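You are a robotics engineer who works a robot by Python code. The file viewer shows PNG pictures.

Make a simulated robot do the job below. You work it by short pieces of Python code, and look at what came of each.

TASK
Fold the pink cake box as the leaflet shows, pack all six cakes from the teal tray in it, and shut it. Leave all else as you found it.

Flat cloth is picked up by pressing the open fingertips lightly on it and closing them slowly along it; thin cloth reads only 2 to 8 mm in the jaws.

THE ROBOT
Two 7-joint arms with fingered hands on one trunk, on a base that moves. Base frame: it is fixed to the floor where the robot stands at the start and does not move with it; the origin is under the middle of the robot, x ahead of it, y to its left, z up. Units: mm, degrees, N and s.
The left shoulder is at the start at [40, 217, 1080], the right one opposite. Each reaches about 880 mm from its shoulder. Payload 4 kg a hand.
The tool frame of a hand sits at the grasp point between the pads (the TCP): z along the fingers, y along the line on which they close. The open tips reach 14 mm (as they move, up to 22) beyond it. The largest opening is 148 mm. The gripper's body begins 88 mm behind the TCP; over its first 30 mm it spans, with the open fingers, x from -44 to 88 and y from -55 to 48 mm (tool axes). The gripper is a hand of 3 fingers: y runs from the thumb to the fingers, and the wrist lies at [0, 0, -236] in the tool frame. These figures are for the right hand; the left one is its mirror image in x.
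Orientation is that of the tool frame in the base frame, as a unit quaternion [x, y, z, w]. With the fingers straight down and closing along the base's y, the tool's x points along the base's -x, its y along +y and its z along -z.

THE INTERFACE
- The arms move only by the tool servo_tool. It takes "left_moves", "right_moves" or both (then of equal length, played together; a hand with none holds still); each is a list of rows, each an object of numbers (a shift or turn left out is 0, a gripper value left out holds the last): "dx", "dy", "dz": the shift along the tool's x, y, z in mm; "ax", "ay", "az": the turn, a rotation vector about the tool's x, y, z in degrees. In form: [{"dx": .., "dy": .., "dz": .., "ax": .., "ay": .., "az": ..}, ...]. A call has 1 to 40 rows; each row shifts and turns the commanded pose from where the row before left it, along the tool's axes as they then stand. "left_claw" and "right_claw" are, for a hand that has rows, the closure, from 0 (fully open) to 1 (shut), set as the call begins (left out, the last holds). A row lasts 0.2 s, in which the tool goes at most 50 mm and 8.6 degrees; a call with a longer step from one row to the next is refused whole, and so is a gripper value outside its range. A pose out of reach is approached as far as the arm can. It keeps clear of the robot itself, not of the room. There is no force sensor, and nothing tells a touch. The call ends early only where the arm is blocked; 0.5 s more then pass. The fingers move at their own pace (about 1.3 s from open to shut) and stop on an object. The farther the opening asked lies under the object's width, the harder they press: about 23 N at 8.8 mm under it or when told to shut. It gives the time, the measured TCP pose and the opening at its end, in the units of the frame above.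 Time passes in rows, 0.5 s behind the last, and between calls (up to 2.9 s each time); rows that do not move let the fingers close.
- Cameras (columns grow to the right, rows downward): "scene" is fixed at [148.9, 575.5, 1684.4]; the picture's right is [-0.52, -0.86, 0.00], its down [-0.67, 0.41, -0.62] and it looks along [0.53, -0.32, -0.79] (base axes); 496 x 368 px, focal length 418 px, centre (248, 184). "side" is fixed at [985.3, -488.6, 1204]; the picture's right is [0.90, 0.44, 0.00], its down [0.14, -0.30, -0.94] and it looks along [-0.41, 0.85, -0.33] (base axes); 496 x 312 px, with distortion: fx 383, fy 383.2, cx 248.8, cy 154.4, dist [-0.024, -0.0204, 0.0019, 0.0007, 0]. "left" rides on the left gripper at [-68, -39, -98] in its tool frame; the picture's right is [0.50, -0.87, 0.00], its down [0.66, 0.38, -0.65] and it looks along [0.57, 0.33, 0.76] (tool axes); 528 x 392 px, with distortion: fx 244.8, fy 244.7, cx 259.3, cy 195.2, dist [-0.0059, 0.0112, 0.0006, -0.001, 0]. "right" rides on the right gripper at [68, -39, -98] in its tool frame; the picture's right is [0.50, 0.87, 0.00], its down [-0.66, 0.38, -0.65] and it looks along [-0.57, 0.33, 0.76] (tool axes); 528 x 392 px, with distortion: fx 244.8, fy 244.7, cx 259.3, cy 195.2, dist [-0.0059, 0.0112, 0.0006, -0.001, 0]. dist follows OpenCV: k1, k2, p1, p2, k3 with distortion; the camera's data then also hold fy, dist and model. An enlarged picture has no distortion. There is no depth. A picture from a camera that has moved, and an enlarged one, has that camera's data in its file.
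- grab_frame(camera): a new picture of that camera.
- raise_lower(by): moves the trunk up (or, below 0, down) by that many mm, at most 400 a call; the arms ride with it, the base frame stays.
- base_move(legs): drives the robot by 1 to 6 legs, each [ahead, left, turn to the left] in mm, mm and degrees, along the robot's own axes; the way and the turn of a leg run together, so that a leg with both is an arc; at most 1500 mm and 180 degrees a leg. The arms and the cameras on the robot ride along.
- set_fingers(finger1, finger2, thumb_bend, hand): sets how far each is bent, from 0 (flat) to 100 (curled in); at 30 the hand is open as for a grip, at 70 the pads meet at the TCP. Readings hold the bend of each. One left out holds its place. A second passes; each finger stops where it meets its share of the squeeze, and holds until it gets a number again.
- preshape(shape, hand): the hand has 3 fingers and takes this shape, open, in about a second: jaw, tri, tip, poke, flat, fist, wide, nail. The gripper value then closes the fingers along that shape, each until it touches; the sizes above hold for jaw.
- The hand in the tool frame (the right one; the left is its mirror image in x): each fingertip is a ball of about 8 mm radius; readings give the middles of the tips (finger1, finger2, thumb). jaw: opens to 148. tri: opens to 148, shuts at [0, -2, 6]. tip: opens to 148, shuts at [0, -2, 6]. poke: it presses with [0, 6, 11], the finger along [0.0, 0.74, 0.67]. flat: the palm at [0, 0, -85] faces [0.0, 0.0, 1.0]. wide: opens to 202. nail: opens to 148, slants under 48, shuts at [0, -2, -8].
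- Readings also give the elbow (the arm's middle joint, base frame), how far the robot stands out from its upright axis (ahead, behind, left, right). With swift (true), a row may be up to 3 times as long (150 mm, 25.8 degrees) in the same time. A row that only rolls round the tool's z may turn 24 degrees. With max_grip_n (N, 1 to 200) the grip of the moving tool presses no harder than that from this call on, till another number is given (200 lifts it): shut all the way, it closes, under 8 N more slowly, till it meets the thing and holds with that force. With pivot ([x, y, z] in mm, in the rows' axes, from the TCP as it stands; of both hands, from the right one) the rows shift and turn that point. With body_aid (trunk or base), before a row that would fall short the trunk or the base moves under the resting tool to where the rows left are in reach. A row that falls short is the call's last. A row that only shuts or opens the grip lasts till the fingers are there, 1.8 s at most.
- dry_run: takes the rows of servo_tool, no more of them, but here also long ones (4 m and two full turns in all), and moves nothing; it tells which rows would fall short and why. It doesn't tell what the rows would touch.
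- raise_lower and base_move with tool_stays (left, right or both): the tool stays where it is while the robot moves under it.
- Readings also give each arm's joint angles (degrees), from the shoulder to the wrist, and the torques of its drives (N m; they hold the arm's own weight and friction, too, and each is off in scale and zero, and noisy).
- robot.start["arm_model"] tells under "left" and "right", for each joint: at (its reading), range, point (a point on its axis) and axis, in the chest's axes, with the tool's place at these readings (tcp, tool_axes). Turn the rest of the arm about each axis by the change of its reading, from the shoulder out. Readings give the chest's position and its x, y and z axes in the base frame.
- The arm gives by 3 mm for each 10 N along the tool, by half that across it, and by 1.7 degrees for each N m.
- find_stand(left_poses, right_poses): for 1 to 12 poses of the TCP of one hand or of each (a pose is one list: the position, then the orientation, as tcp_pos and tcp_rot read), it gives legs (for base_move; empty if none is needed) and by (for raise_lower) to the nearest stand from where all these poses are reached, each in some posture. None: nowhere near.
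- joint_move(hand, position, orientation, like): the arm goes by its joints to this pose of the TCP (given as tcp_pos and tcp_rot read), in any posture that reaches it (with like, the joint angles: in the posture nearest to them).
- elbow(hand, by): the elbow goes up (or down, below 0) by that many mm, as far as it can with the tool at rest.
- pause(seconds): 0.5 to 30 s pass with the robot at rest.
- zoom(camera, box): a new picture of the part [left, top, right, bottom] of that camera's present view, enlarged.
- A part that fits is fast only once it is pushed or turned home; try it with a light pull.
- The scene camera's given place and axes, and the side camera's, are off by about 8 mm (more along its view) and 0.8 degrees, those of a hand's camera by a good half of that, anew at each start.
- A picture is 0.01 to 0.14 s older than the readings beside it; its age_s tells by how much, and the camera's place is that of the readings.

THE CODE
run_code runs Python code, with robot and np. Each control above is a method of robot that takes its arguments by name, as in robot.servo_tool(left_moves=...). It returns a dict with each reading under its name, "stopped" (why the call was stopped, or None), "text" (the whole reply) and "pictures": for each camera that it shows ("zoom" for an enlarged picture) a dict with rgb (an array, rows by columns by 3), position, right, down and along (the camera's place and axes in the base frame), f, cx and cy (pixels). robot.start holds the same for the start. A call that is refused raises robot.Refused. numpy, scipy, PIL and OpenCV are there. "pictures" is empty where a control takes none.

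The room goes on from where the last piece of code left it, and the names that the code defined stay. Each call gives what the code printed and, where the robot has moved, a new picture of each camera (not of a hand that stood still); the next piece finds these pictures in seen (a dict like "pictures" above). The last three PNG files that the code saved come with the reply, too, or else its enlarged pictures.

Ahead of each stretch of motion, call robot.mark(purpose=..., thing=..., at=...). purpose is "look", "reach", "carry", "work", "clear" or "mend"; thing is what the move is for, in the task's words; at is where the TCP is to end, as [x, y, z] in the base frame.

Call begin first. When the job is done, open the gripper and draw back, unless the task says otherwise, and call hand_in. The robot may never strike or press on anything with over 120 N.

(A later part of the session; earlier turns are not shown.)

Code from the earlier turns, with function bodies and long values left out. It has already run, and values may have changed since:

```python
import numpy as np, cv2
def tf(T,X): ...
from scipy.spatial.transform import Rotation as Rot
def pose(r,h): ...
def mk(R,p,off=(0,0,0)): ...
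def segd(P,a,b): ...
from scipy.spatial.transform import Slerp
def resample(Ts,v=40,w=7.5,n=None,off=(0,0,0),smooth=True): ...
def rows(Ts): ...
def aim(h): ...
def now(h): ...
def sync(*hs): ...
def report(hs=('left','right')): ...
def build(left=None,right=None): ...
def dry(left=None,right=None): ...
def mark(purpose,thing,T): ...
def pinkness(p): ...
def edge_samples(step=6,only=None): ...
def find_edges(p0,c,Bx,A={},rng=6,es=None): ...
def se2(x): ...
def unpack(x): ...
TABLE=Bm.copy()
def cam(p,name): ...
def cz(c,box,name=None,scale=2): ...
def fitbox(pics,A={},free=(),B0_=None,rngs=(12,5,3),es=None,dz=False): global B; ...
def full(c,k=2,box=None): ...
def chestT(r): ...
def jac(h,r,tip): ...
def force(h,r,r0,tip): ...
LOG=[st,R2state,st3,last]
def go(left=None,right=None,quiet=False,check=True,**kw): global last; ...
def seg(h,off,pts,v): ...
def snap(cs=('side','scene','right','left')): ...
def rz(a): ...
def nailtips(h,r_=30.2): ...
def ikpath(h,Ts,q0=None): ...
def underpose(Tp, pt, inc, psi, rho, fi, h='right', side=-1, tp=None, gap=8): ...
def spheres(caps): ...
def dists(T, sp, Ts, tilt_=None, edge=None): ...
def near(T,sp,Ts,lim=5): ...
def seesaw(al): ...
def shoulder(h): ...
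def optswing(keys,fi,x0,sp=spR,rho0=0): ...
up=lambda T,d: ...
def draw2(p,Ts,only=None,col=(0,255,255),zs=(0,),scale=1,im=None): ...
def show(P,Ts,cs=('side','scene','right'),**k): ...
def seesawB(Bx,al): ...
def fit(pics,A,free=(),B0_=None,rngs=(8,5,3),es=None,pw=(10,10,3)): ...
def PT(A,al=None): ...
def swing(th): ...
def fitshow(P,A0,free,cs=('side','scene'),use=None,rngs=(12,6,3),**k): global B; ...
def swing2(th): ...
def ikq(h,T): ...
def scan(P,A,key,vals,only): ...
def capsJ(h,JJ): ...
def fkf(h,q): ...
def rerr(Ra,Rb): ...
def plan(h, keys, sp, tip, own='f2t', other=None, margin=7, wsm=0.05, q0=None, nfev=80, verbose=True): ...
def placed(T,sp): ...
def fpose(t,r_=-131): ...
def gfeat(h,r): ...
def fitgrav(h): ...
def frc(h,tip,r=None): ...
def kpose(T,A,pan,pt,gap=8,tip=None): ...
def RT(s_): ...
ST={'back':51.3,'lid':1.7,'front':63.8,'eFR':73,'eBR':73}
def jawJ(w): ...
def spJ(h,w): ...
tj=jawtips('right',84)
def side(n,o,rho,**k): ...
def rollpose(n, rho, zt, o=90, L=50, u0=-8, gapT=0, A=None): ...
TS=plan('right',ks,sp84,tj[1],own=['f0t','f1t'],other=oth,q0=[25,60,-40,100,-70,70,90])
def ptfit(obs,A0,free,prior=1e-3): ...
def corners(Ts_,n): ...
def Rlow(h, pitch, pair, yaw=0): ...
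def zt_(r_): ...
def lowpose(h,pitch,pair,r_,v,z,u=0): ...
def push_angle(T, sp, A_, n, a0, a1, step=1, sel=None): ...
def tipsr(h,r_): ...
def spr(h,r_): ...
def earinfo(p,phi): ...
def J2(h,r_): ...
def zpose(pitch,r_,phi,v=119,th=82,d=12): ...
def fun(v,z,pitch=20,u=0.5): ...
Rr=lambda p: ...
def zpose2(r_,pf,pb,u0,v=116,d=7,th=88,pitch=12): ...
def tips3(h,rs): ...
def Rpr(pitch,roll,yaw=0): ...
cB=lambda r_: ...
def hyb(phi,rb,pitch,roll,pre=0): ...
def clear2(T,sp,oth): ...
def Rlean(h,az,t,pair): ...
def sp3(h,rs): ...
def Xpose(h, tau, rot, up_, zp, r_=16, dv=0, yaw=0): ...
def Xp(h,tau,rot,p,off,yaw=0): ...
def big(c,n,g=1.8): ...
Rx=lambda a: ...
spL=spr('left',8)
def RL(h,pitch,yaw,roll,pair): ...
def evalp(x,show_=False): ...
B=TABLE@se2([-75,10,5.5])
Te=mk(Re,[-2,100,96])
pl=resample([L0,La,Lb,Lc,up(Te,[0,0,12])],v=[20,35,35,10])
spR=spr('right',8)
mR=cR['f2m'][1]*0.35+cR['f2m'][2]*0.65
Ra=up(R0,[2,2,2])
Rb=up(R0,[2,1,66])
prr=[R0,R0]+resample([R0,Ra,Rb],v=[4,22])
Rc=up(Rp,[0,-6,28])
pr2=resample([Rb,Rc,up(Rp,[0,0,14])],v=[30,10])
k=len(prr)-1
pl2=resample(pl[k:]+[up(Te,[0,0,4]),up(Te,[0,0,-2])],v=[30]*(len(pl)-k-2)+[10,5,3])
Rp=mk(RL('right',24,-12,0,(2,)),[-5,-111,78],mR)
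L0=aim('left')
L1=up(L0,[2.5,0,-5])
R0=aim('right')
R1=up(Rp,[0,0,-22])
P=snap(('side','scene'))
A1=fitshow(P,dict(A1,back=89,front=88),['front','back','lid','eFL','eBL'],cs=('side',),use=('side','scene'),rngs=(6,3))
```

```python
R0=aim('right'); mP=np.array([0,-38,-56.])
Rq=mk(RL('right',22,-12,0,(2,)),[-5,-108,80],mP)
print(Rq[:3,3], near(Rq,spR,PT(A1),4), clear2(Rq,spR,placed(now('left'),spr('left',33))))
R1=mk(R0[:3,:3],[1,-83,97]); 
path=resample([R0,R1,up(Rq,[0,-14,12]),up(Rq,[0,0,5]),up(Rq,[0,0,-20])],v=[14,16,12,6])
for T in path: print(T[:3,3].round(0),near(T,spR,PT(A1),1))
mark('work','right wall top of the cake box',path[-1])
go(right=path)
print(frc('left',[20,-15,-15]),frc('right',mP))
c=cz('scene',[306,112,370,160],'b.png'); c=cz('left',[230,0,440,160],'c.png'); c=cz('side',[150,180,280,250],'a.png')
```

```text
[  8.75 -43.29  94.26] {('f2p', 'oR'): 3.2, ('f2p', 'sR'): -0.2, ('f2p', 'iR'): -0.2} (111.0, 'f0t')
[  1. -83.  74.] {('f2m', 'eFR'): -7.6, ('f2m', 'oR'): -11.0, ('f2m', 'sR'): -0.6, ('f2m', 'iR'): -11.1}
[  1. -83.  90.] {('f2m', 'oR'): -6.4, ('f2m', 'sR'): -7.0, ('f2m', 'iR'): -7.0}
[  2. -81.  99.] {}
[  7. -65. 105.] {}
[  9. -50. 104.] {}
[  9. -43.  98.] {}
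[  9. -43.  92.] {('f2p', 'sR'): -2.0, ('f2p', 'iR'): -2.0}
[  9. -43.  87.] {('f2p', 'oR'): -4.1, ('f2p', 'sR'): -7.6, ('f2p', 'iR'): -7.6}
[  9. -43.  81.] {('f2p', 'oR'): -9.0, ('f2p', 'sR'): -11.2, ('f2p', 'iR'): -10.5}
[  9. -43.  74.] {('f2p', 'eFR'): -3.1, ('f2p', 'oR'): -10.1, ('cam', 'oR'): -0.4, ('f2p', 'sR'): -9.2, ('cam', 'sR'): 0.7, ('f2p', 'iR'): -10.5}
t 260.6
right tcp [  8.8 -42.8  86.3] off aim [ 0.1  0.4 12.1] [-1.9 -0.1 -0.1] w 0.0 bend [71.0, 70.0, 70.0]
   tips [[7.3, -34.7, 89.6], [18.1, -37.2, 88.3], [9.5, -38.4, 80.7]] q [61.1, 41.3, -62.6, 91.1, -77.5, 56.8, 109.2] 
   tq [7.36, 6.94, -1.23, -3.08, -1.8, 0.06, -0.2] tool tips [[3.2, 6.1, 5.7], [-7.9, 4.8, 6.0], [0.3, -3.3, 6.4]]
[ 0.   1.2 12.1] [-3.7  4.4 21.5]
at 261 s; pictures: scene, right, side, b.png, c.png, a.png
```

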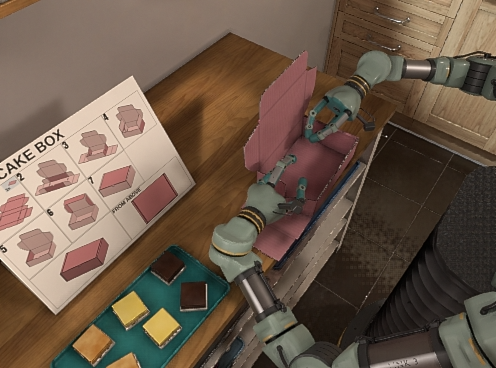

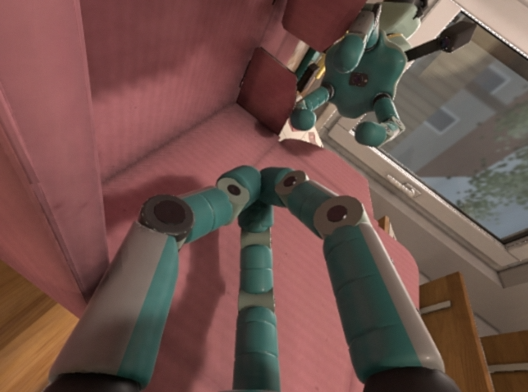

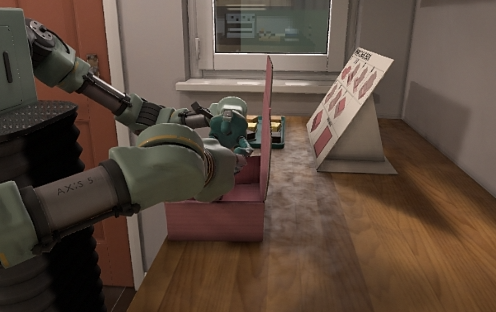

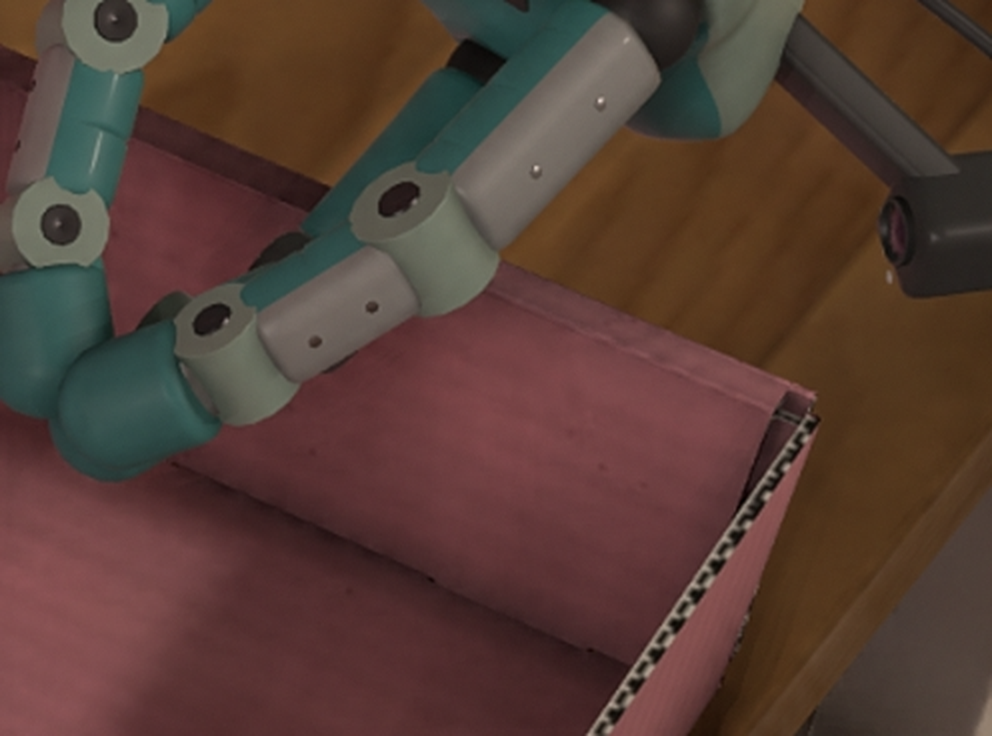

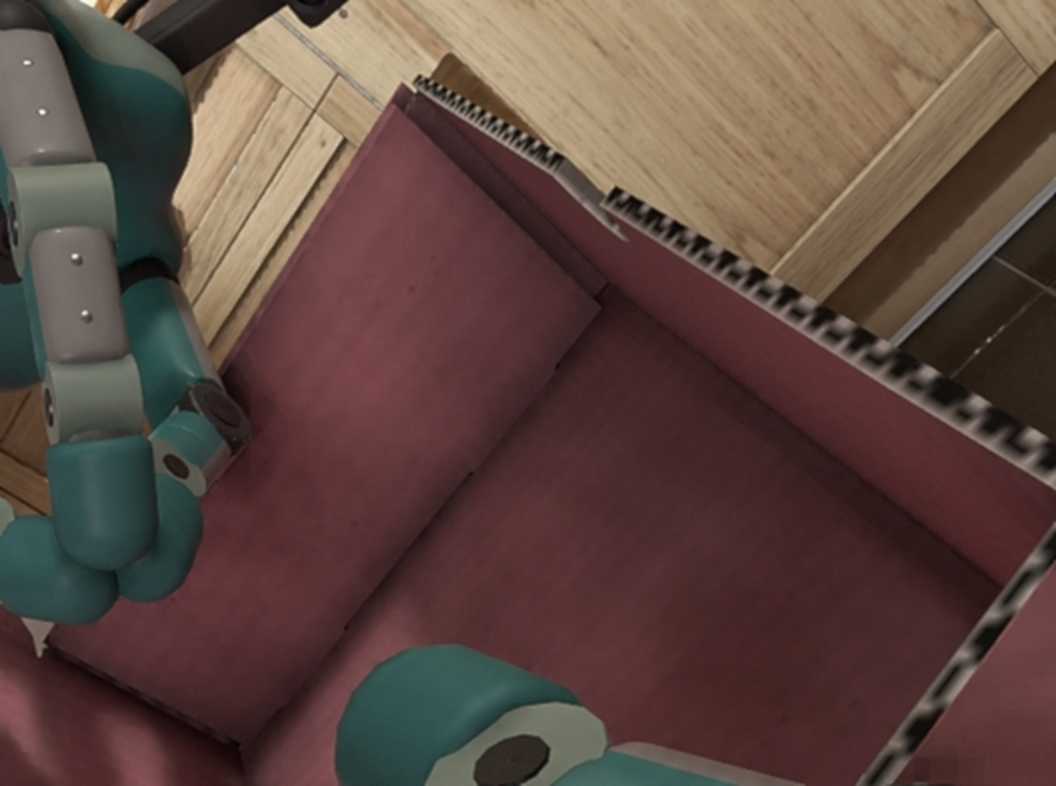

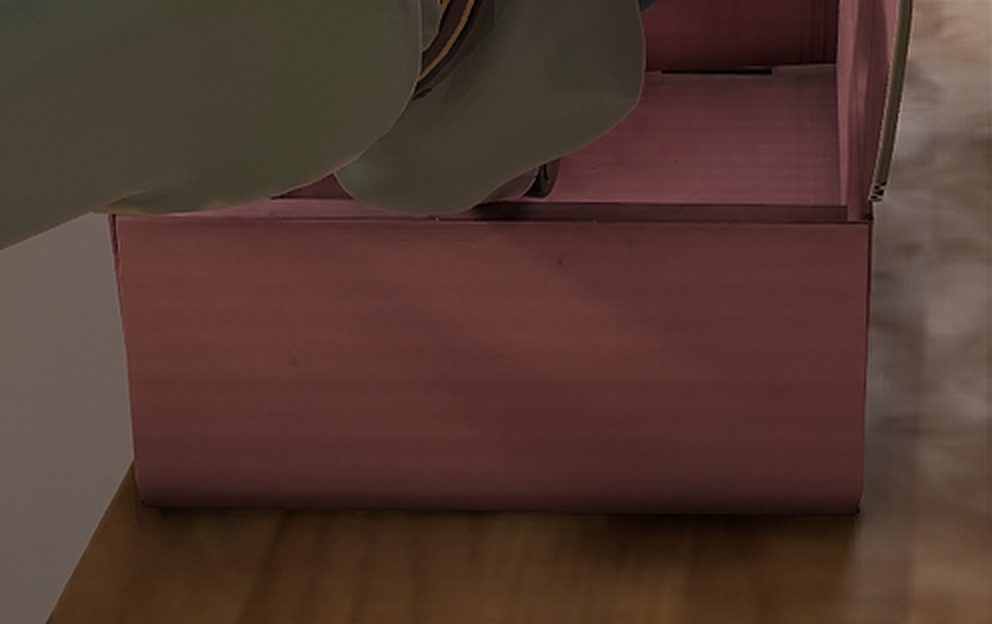

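```python
ST.update(sR=90,iR=90); A1.update(sR=90,iR=90)
print(len(TS), tj if 'tj' in globals() else None)
for T in TS:
    print(T[:3,3].round(0),'tip',tf(T,tj[1]).round(0),'z',T[:3,2].round(2),'y',T[:3,1].round(2))
for rho,zt,g in [(26,48,4),(45,48,3),(68,46,2),(90,38,1),(105,26,2)]:
    for n in 'RL':
        T,w=rollpose(n,rho,zt,gapT=g); print(n,rho,T[:3,3].round(0),'w',round(w),'z',T[:3,2].round(2),'y',T[:3,1].round(2))
# recent log of right-hand poses during the side raise
for r in LOG:
    if 120<r['t']<200:
        D=np.linalg.inv(TABLE)@pose(r,'right'); print(r['t'],D[:3,3].round(0),D[:3,2].round(2),r['right_width'])
```

```text
6 [[ 43.3  25.    6. ]
 [-43.3  25.    6. ]
 [  0.  -50.    6. ]]
[-101. -222.  -38.] tip [ -59. -241.  -17.] z [0.4  0.87 0.28] y [-0.02 -0.3   0.95]
[-106. -229.    8.] tip [ -59. -239.   24.] z [0.25 0.94 0.24] y [ 0.14 -0.28  0.95]
[-105. -224.   38.] tip [ -59. -226.   59.] z [0.17 0.98 0.03] y [ 0.08 -0.04  1.  ]
[ -90. -205.   66.] tip [ -45. -202.   90.] z [ 0.12  0.99 -0.07] y [0.04 0.07 1.  ]
[ -44. -182.   85.] tip [   0. -176.  109.] z [ 0.05  0.99 -0.09] y [0.01 0.09 1.  ]
[  -8. -155.   97.] tip [  35. -145.  120.] z [ 0.    0.99 -0.13] y [0.   0.13 0.99]
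R 26 [  -8. -117.   99.] w 90 z [ 0.    0.93 -0.36] y [0.   0.36 0.93]
L 26 [ -8. 117.  99.] w 90 z [ 0.   -0.93 -0.36] y [ 0.   -0.36  0.93]
R 45 [  -8. -105.   96.] w 90 z [ 0.    0.84 -0.55] y [0.   0.55 0.84]
L 45 [ -8. 105.  96.] w 90 z [ 0.   -0.84 -0.55] y [ 0.   -0.55  0.84]
R 68 [ -8. -93.  86.] w 89 z [ 0.    0.68 -0.74] y [0.   0.74 0.68]
L 68 [-8. 93. 86.] w 89 z [ 0.   -0.68 -0.74] y [ 0.   -0.74  0.68]
R 90 [ -8. -87.  71.] w 88 z [ 0.    0.55 -0.84] y [0.   0.84 0.55]
L 90 [-8. 87. 71.] w 88 z [ 0.   -0.55 -0.84] y [ 0.   -0.84  0.55]
R 105 [ -8. -86.  58.] w 89 z [ 0.    0.52 -0.86] y [0.   0.86 0.52]
L 105 [-8. 86. 58.] w 89 z [ 0.   -0.52 -0.86] y [ 0.   -0.86  0.52]
120.8 [-93. -79.  79.] [-0.04  0.45 -0.89] 85.4
126.1 [-93. -79.  77.] [-0.05  0.45 -0.89] 84.5
127.5 [-93. -79.  77.] [-0.04  0.45 -0.89] 84.5
128.1 [-93. -79.  77.] [-0.05  0.45 -0.89] 84.6
129.0 [-93. -79.  77.] [-0.05  0.45 -0.89] 84.6
129.9 [-93. -79.  77.] [-0.05  0.45 -0.89] 57.8
131.3 [-93. -79.  77.] [-0.05  0.45 -0.89] 57.8
134.5 [-93. -79.  77.] [-0.05  0.45 -0.89] 57.8
137.6 [-93. -79.  77.] [-0.05  0.45 -0.89] 57.8
138.7 [-93. -79.  77.] [-0.05  0.45 -0.89] 57.8
139.6 [-93. -79.  77.] [-0.05  0.45 -0.89] 57.8
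140.7 [-93. -79.  77.] [-0.05  0.45 -0.89] 57.8
142.0 [-93. -79.  77.] [-0.05  0.45 -0.89] 57.8
142.9 [-93. -79.  77.] [-0.05  0.45 -0.89] 57.8
144.1 [-93. -79.  77.] [-0.05  0.45 -0.89] 57.8
145.4 [-93. -79.  77.] [-0.05  0.45 -0.89] 58.2
146.3 [-93. -79.  77.] [-0.05  0.45 -0.89] 58.2
148.4 [-93. -79.  77.] [-0.05  0.45 -0.89] 58.2
152.7 [ -87. -126.   91.] [-0.08  0.99 -0.11] 107.4
154.2 [ -91. -135.  117.] [-0.07  0.99 -0.12] 147.9
155.6 [ -91. -135.  117.] [-0.07  0.99 -0.12] 147.9
156.6 [ -92. -133.  110.] [-0.07  0.99 -0.12] 147.8
160.1 [ -92. -133.  110.] [-0.07  0.99 -0.12] 147.8
161.6 [ -92. -133.  110.] [-0.07  0.99 -0.12] 147.8
163.4 [ -92. -133.  110.] [-0.07  0.99 -0.12] 147.8
164.9 [ -92. -133.  110.] [-0.07  0.99 -0.12] 147.8
165.7 [ -92. -133.  110.] [-0.07  0.99 -0.12] 147.8
167.2 [ -92. -133.  109.] [-0.07  0.99 -0.12] 147.8
168.7 [ -92. -133.  109.] [-0.07  0.99 -0.12] 147.8
169.9 [ -92. -133.  109.] [-0.07  0.99 -0.12] 148.1
171.6 [ -92. -133.  109.] [-0.07  0.99 -0.12] 148.1
173.1 [ -92. -133.  109.] [-0.07  0.99 -0.12] 148.1
174.6 [ -92. -133.  109.] [-0.07  0.99 -0.12] 147.7
175.4 [ -92. -133.  109.] [-0.07  0.99 -0.12] 147.7
177.4 [ -93. -133.  110.] [-0.07  0.99 -0.13] 147.7
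178.8 [ -92. -133.  110.] [-0.07  0.99 -0.13] 147.3
179.5 [ -92. -133.  110.] [-0.07  0.99 -0.13] 147.4
181.5 [ -85. -175.  110.] [-0.08  0.99 -0.12] 147.5
184.9 [ -88. -112.  100.] [-0.08  0.94 -0.34] 87.1
187.4 [-91. -82.  57.] [-0.04  0.5  -0.86] 87.8
188.4 [-89. -85.  44.] [-0.02  0.31 -0.95] 61.8
189.7 [-90. -88.  32.] [-0.    0.11 -0.99] 52.3
190.8 [-89. -96.  27.] [ 0.01  0.01 -1.  ] 33.0
192.2 [-90. -96.  21.] [-0.   -0.05 -1.  ] 34.7
194.7 [-89. -96.  18.] [ 0.   -0.05 -1.  ] 12.2
195.9 [-89. -96.  18.] [ 0.   -0.05 -1.  ] 12.3
198.4 [-89. -95.  17.] [-0.   -0.05 -1.  ] 43.1
at 261 s; pictures: none, as the robot has not moved
```

```python
L0=aim('left'); R0=aim('right'); R1=up(R0,[0,0,11])
piv=np.array([-5,-110,0.]); 
def rotB(T,a): D=np.eye(4); D[:3,:3]=rz(a); D[:3,3]=piv-rz(a)@piv; return D@T
L1=up(L0,[-2,0,3]); L2=rotB(L1,3.6)
mark('carry','left end of the cake box',L2)
go(left=resample([L0,L1,L2],v=[3,4]),right=resample([R0,R1],n=2))
print(frc('left',[20,-15,-15]),frc('right',mP))
P=snap(('side','scene'))
A1=fitshow(P,dict(A1,back=88,front=88,eBL=87),['front','back','lid','eFL','eBL'],cs=('side','scene'),use=('side','scene'),rngs=(14,6,3))
print(tf(np.linalg.inv(TABLE)@B,[[-70,256.5,0],[-72.5,191,0]]))
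c=cz('scene',[306,112,370,160],'c.png')
```

```text
t 262.2
left tcp [-14.1  95.6  91.7] off aim [ 0.8 -1.8  2.7] [-0.1 -0.2 -0.3] w 54.2 bend [55.0, 56.0, 55.0]
   tips [[-10.7, 89.4, 126.7], [16.7, 92.8, 75.1], [-44.2, 88.9, 76.9]] q [33.8, 34.8, -28.8, 91.7, -76.1, 69.6, 154.7] 
   tq [9.21, 6.32, 3.08, 3.86, -0.22, 0.48, 0.15] tool tips [[-30.3, 18.2, 5.2], [28.2, 20.2, 5.3], [-0.3, -33.8, 5.3]]
right tcp [ 10.4 -43.2  88.2] off aim [1.7 0.1 3. ] [-0.4 -0.  -0.3] w 0.0 bend [71.0, 70.0, 70.0]
   tips [[8.9, -35.1, 91.7], [19.7, -37.6, 90.4], [11.0, -38.5, 82.3]] q [60.0, 41.6, -61.5, 91.7, -76.2, 56.2, 108.9] 
   tq [14.39, 3.87, 5.35, 0.87, 0.15, -0.18, -0.19] tool tips [[3.2, 6.1, 5.7], [-7.9, 4.8, 6.0], [0.4, -3.7, 6.6]]
[2.9 0.5 5.1] [-1.5  0.2  4.9]
box on table [-75.2  11.5] 4.11 [(39, 0.44), (111, 0.46)] {'back': 91.2, 'lid': -1.3, 'front': 87.7, 'eFR': 90, 'eBR': 90, 'eFL': 81.4, 'eBL': 86.6, 'oR': 90, 'sR': 90, 'iR': 90}
[[-163.42  262.35    0.  ]
 [-161.22  196.84    0.  ]]
at 262 s; pictures: scene, left, side, a.png, b.png, c.png
```

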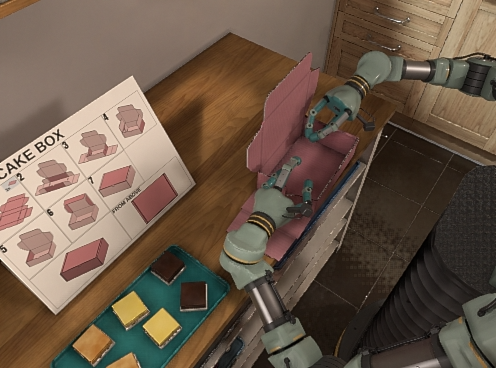

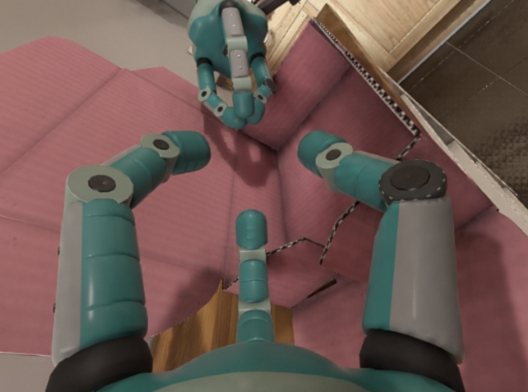

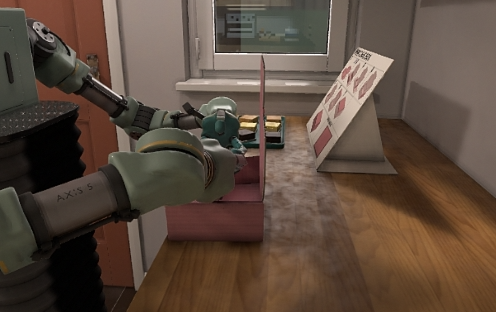

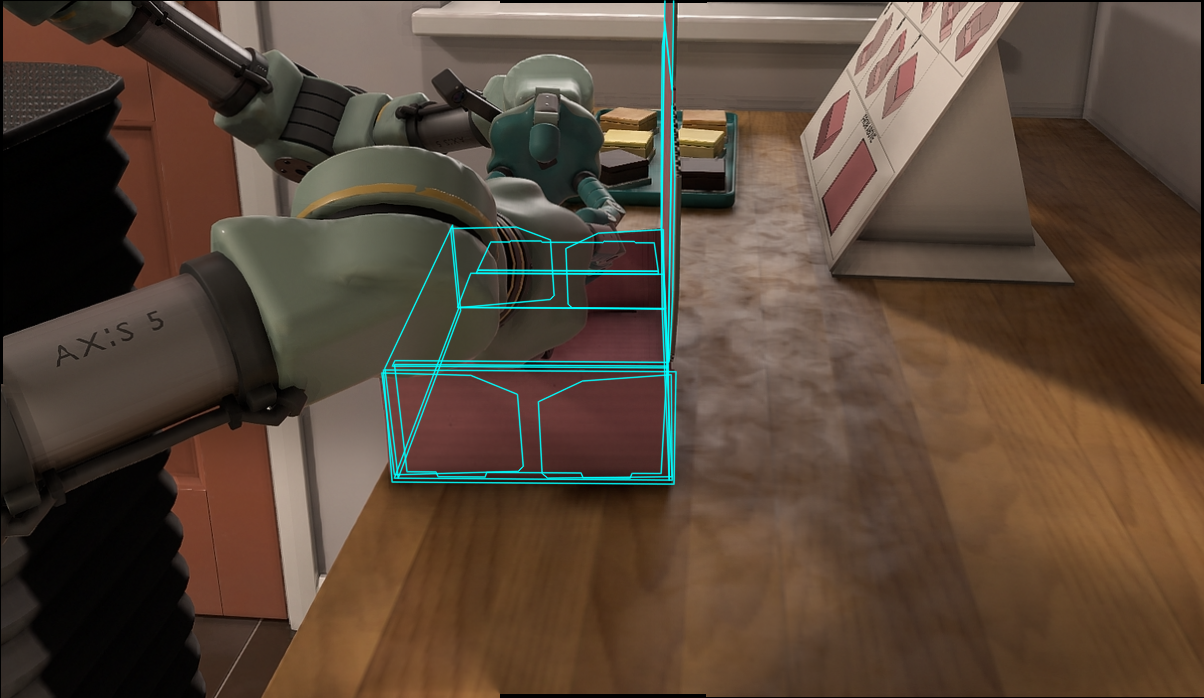

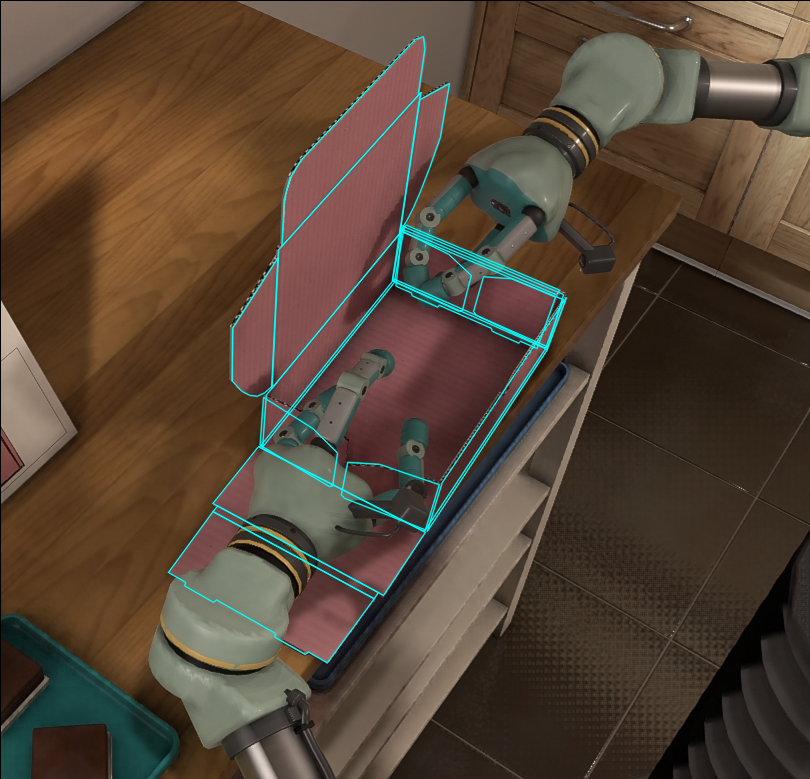

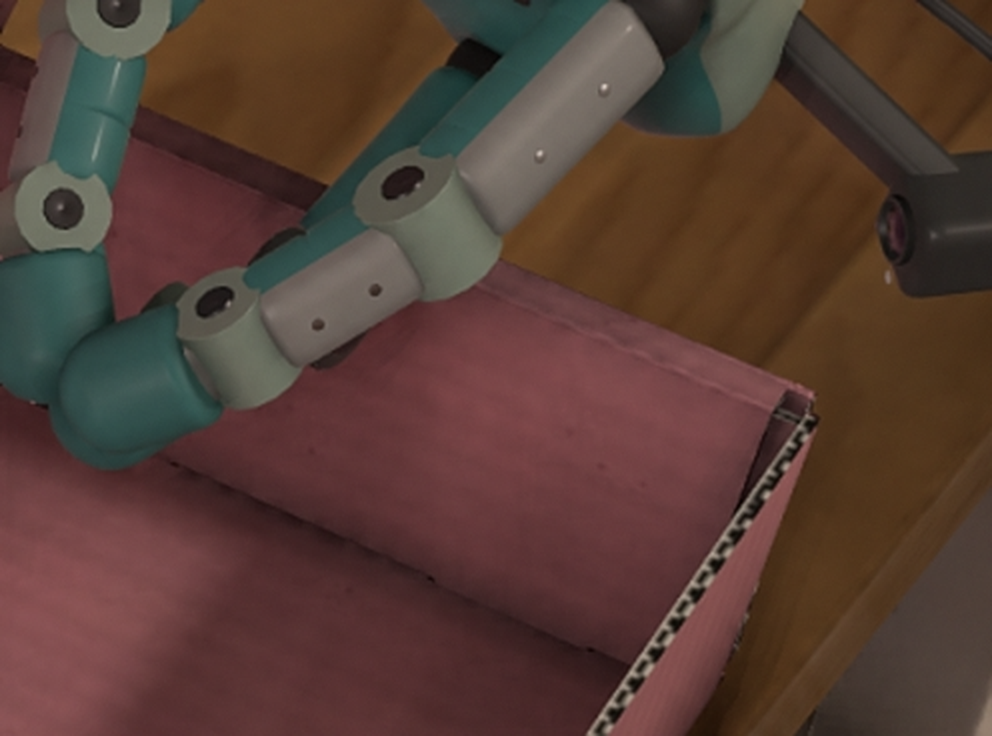

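```python
TsA=PT(A1); L0=aim('left'); La=up(L0,[0,2,16])
Re=lambda p,y:RL('left',p,y,0,(2,))
Lb=mk(Slerp([0,1],Rot.from_matrix([L0[:3,:3],Re(36,0)]))(0.55).as_matrix(),[-26,160,100])
E=[mk(Re(36,0),[-34,166,58]),mk(Re(38,0),[-36,115,48]),mk(Re(38,0),[-40,93,47]),mk(Re(38,0),[-56,90,47])]
p1=resample([L0,La],v=10); p2=resample([La,Lb]+E,v=[30,25,20,14,6])
p3=resample([E[-1],mk(Re(38,0),[-40,88,51]),mk(Re(34,0),[-36,92,90]),mk(Re(24,2),[-50,150,108])],v=[12,22,30])
a=72; Ts_={k:v for k,v in TsA.items() if k!='eFL'}
for T in p2+p3:
    if T[2,3]<75: a=push_angle(T,spL,A1,'eFL',a,179)
    print(T[:3,3].round(0),a,near(T,spL,Ts_,3),clear2(T,spL,placed(now('right'),spR))[0])
mark('work','front left ear of the cake box',E[-1])
go(left=p1,quiet=True); go(left=p2,left_claw=1.0); print(frc('left',[0,0,0]))
cA=cz('scene',[230,110,390,270],'c.png')
```

```text
[-15. 100. 105.] 72 {} 113.9
[-17. 115. 105.] 72 {} 129.8
[-19. 130. 104.] 72 {} 144.4
[-21. 142. 103.] 72 {} 156.8
[-23. 152. 102.] 72 {} 166.4
[-25. 158. 101.] 72 {} 172.6
[-27. 161.  98.] 72 {} 175.3
[-29. 163.  89.] 72 {} 177.2
[-31. 165.  77.] 72 {} 179.2
[-33. 166.  65.] 72 {} 181.3
[-34. 166.  58.] 72 {} 182.6
[-35. 152.  53.] 72 {} 170.1
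[-35. 127.  49.] 96 {} 146.9
[-37. 108.  48.] 135 {} 128.9
[-39.  94.  47.] 161 {} 115.9
[-43.  92.  47.] 174 {('f0m', 'front'): 0.6} 114.3
[-49.  90.  47.] 179 {('f0m', 'front'): -4.5, ('f0t', 'front'): 1.0} 114.5
[-56.  90.  47.] 179 {('f0m', 'front'): -10.3, ('f0t', 'front'): -6.1} 116.2
[-56.  90.  47.] 179 {('f0m', 'front'): -10.3, ('f0t', 'front'): -6.1} 116.2
[-44.  88.  49.] 179 {('f0m', 'front'): 0.7} 110.9
[-39.  88.  56.] 179 {} 108.7
[-36.  90.  79.] 179 {} 106.9
[-36.  95.  94.] 179 {} 111.2
[-41. 116. 103.] 179 {} 133.9
[-50. 150. 108.] 179 {} 169.1
t 267.1
left tcp [-54.3  86.3  47.3] off aim [ 1.7 -3.7  0.3] [ 0.1  0.3 -0.1] w 0.0 bend [71.0, 71.0, 70.0]
   tips [[-60.4, 80.5, 46.3], [-50.2, 77.7, 46.1], [-54.5, 85.4, 40.1]] q [49.7, 41.2, -47.1, 106.8, -108.0, 79.6, 120.2] 
   tq [13.28, 4.68, 6.39, 3.5, 0.43, -0.27, 0.05] tool tips [[-6.1, 2.8, 5.3], [4.1, 4.4, 7.5], [-0.2, -5.1, 5.2]]
[ 1.1  0.8 -1.1]
at 267 s; pictures: scene, left, side, c.png
```

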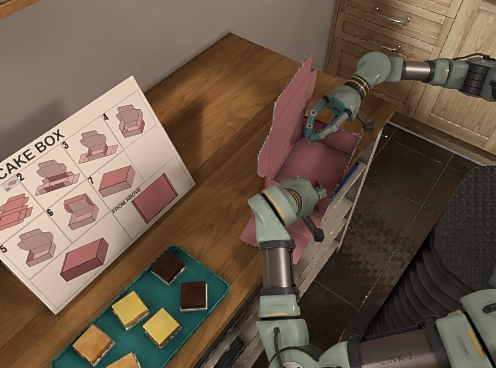

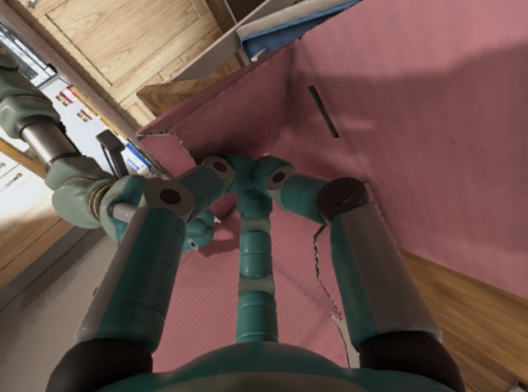

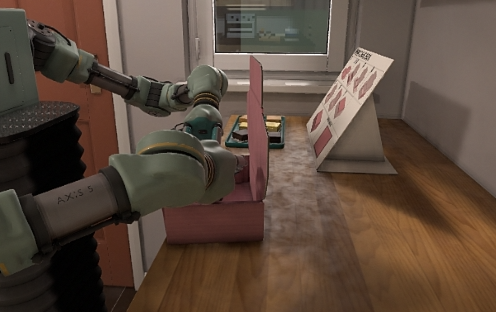

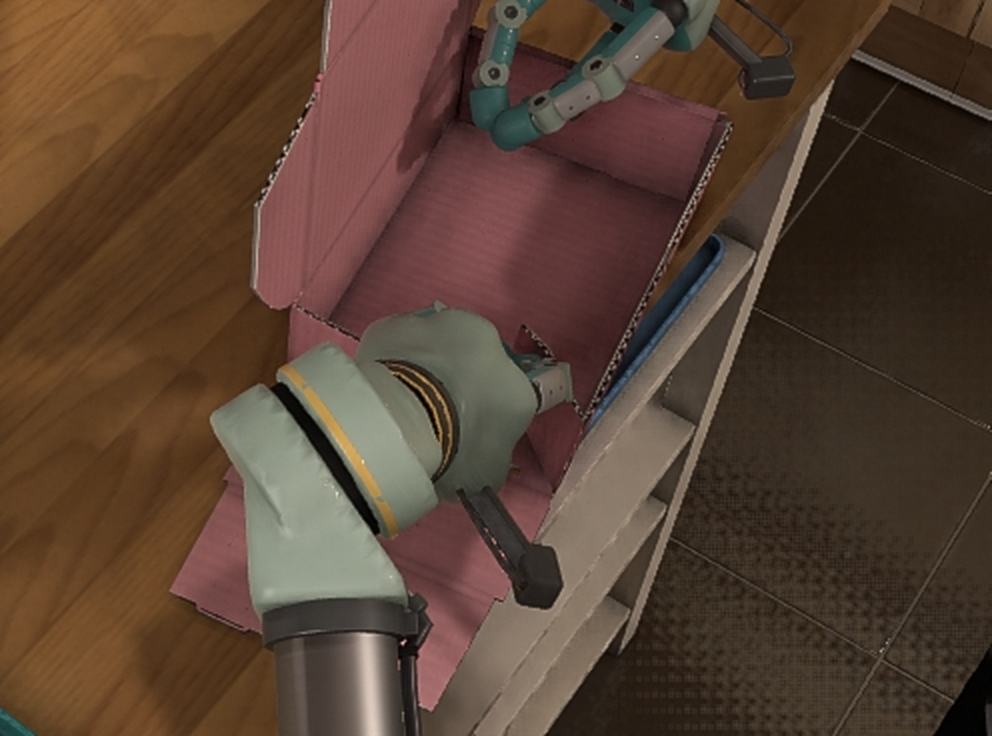

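```python
P=snap(('side','scene','left'))
Bold=B.copy()
B=TABLE@se2([-92,5,12])
A1=fitshow(P,dict(A1,back=88,front=87,eBL=87,eFL=125),['front','back','lid','eFL','eBL'],cs=('side','scene','left'),rngs=(16,8,3))
print(tf(np.linalg.inv(TABLE)@B,[[-70,256.5,0],[-72.5,191,0],[-76,116,0],[-76,-116,0],[0,0,0]]))
report(); print(frc('right',mP))
```

```text
box on table [-85.1   6.7] 9.76 [(42, 0.44), (81, 0.35), (14, 1.34)] {'back': 91.3, 'lid': -0.9, 'front': 86.5, 'eFR': 90, 'eBR': 90, 'eFL': 139.6, 'eBL': 91.3, 'oR': 90, 'sR': 90, 'iR': 90}
[[-197.58  247.67    0.  ]
 [-188.94  182.69    0.  ]
 [-179.67  108.18    0.  ]
 [-140.34 -120.46    0.  ]
 [ -85.11    6.75    0.  ]]
left tcp [-34.9  94.3  47.3] off aim [ 1.4 -3.8  0.3] [ 0.2  0.3 -0.1] w 0.0 bend [71.0, 71.0, 70.0]
   tips [[-41.6, 89.0, 46.3], [-31.7, 85.3, 46.1], [-35.3, 93.4, 40.1]] q [49.7, 41.2, -47.1, 106.8, -108.0, 79.6, 120.2] 
   tq [13.28, 4.68, 6.39, 3.5, 0.43, -0.27, 0.05] tool tips [[-6.1, 2.8, 5.3], [4.1, 4.4, 7.5], [-0.2, -5.1, 5.2]]
right tcp [ 16.8 -41.1  86.7] off aim [ 2.1 -0.4  1.5] [-0.2  0.1 -0.3] w 0.0 bend [71.0, 70.0, 70.0]
   tips [[16.1, -32.9, 90.2], [26.6, -36.6, 88.9], [17.9, -36.5, 80.8]] q [59.9, 41.6, -61.3, 91.7, -76.0, 56.2, 108.6] 
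   tq [14.97, 3.73, 5.74, 1.23, 0.44, -0.06, -0.14] tool tips [[3.2, 6.1, 5.7], [-7.9, 4.8, 6.0], [0.4, -3.7, 6.6]]
[-0.4  0.3  3.4]
at 267 s; pictures: a.png, b.png, c.png
```

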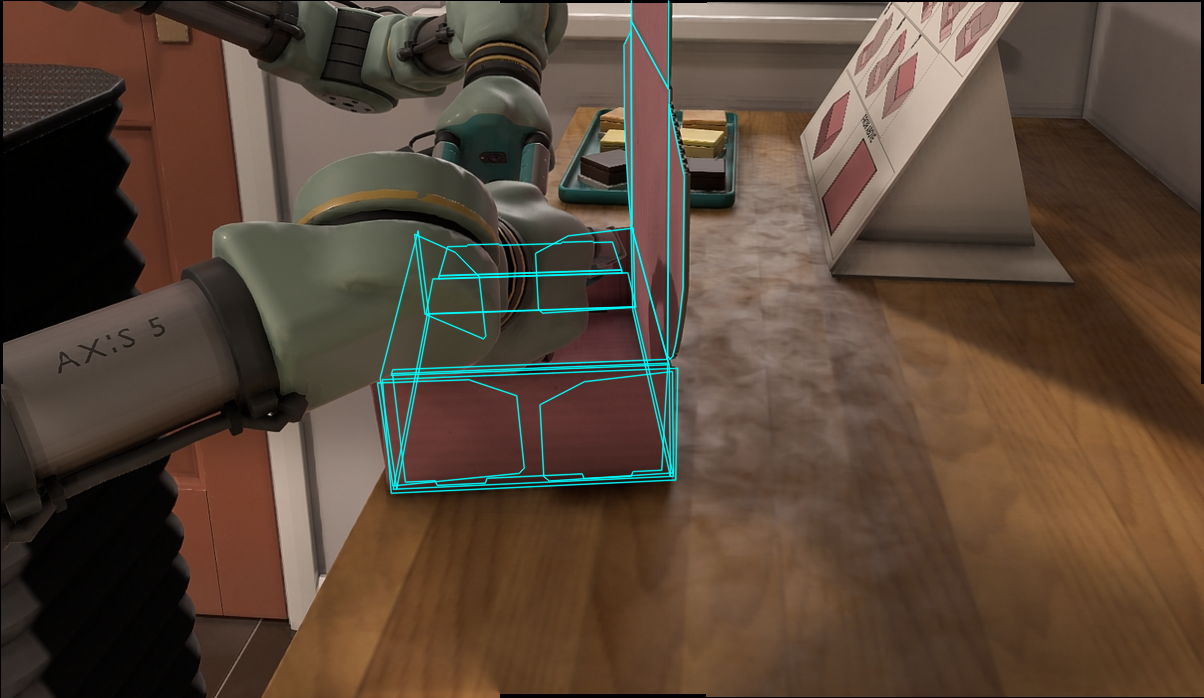

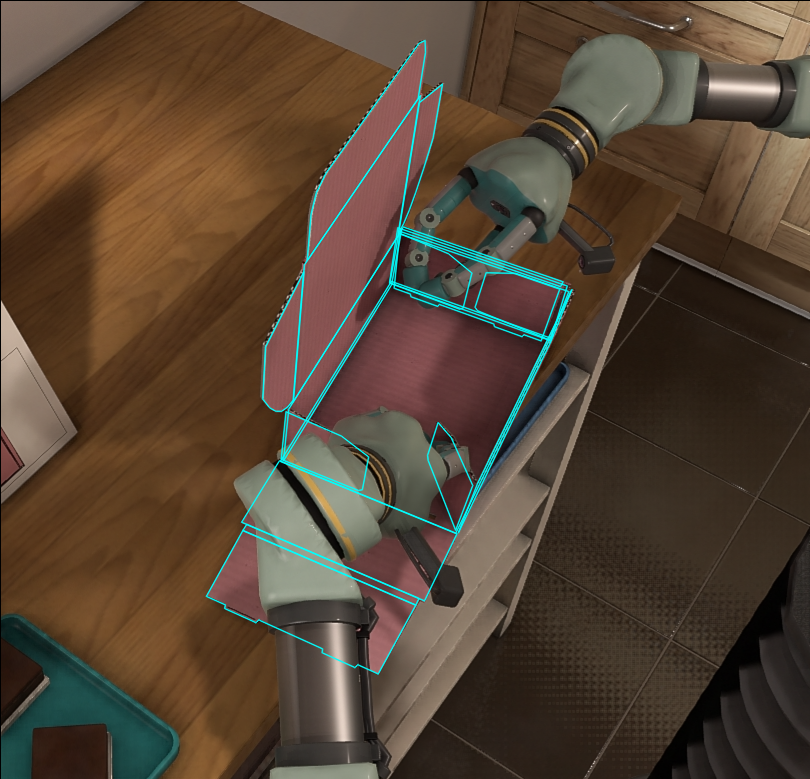

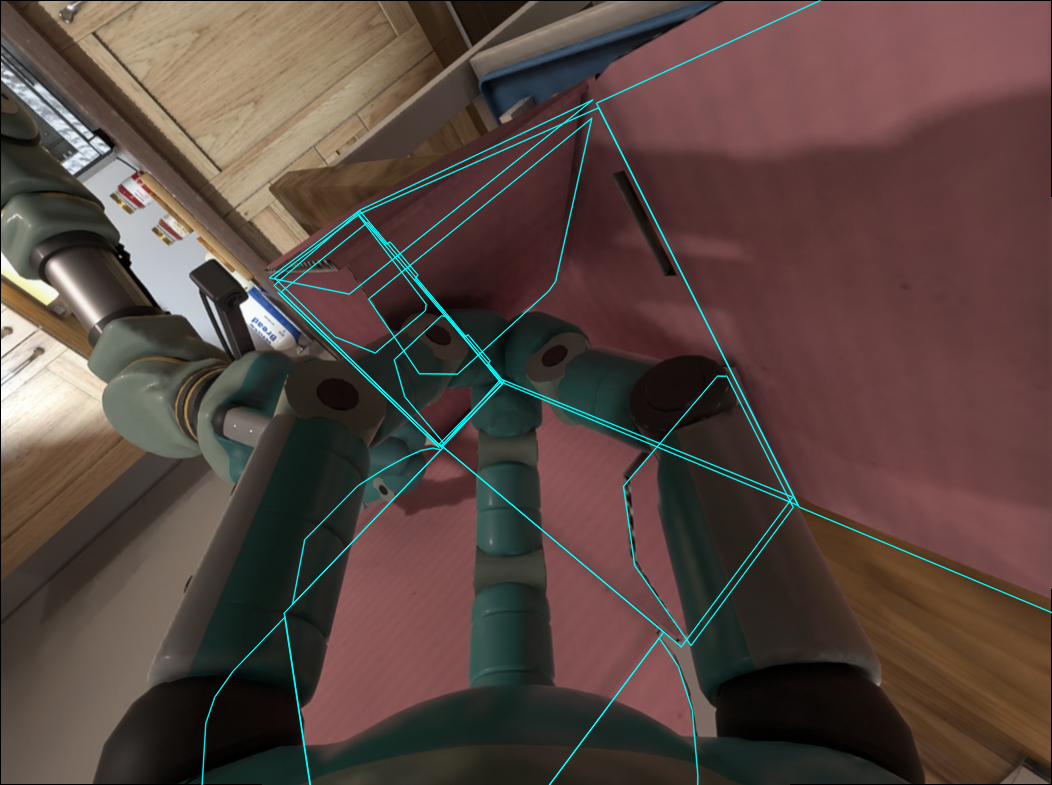

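```python
TsA=PT(A1); L0=aim('left'); R0=aim('right'); R1=up(R0,[0,0,-9])
E1=mk(Re(38,0),[-38,72,45]); E2=mk(Re(38,0),[-47,62,44])
p2=[L0]+resample([L0,E1,E2],v=[14,6])
a=140; Ts_={k:v for k,v in TsA.items() if k!='eFL'}
for T in p2:
    a=push_angle(T,spL,A1,'eFL',a,179); print(T[:3,3].round(0),a,near(T,spL,Ts_,3),clear2(T,spL,placed(now('right'),spR))[0])
mark('work','front left ear of the cake box',E2)
go(left=p2,right=resample([R0,R1],n=2)); print(frc('left',[0,0,0]),frc('right',mP))
P=snap(('side','scene'))
A1=fitshow(P,dict(A1,eFL=162),['front','back','lid','eFL','eBL'],cs=('scene',),use=('side','scene'),rngs=(12,6,3))
c=cz('left',[100,20,400,245],'c.png')
```

```text
[-36.  98.  47.] 145 {} 116.4
[-36.  98.  47.] 145 {} 116.4
[-37.  84.  46.] 160 {} 104.2
[-38.  74.  45.] 167 {} 95.8
[-39.  68.  45.] 172 {} 91.3
[-43.  64.  44.] 176 {('f0m', 'front'): 0.8} 88.6
[-47.  62.  44.] 179 {('f0m', 'front'): -3.1} 88.6
t 269.3
left tcp [-47.1  59.8  45.2] off aim [-0.1 -2.2  1.2] [ 0.2  0.3 -0.3] w 0.0 bend [71.0, 71.0, 70.0]
   tips [[-53.3, 53.9, 44.2], [-43.1, 51.1, 44.0], [-47.4, 58.8, 38.0]] q [47.7, 37.2, -47.0, 112.1, -118.0, 77.2, 133.9] 
   tq [12.98, 3.24, 5.58, 2.59, 0.17, -0.31, 0.0] tool tips [[-6.1, 2.8, 5.3], [4.1, 4.4, 7.5], [-0.2, -5.1, 5.2]]
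right tcp [ 17.3 -40.2  85. ] off aim [2.6 0.5 8.8] [-1.7  0.1 -0.5] w 0.0 bend [71.0, 70.0, 70.0]
   tips [[16.6, -31.9, 88.3], [27.1, -35.6, 87.1], [19.0, -35.8, 80.1]] q [60.8, 41.5, -62.5, 91.6, -77.4, 56.2, 109.8] 
   tq [8.67, 5.43, 0.38, -1.67, -1.04, 0.3, -0.21] tool tips [[3.2, 6.1, 5.7], [-7.9, 4.8, 6.0], [-0.3, -2.6, 6.3]]
[0.  2.1 0.8] [-1.7  2.4 17.3]
box on table [-85.1   6.3] 9.82 [(46, 0.52), (88, 0.3)] {'back': 91.6, 'lid': -1.2, 'front': 71.5, 'eFR': 90, 'eBR': 90, 'eFL': 162.0, 'eBL': 83.2, 'oR': 90, 'sR': 90, 'iR': 90}
at 269 s; pictures: scene, left, side, a.png, c.png
```

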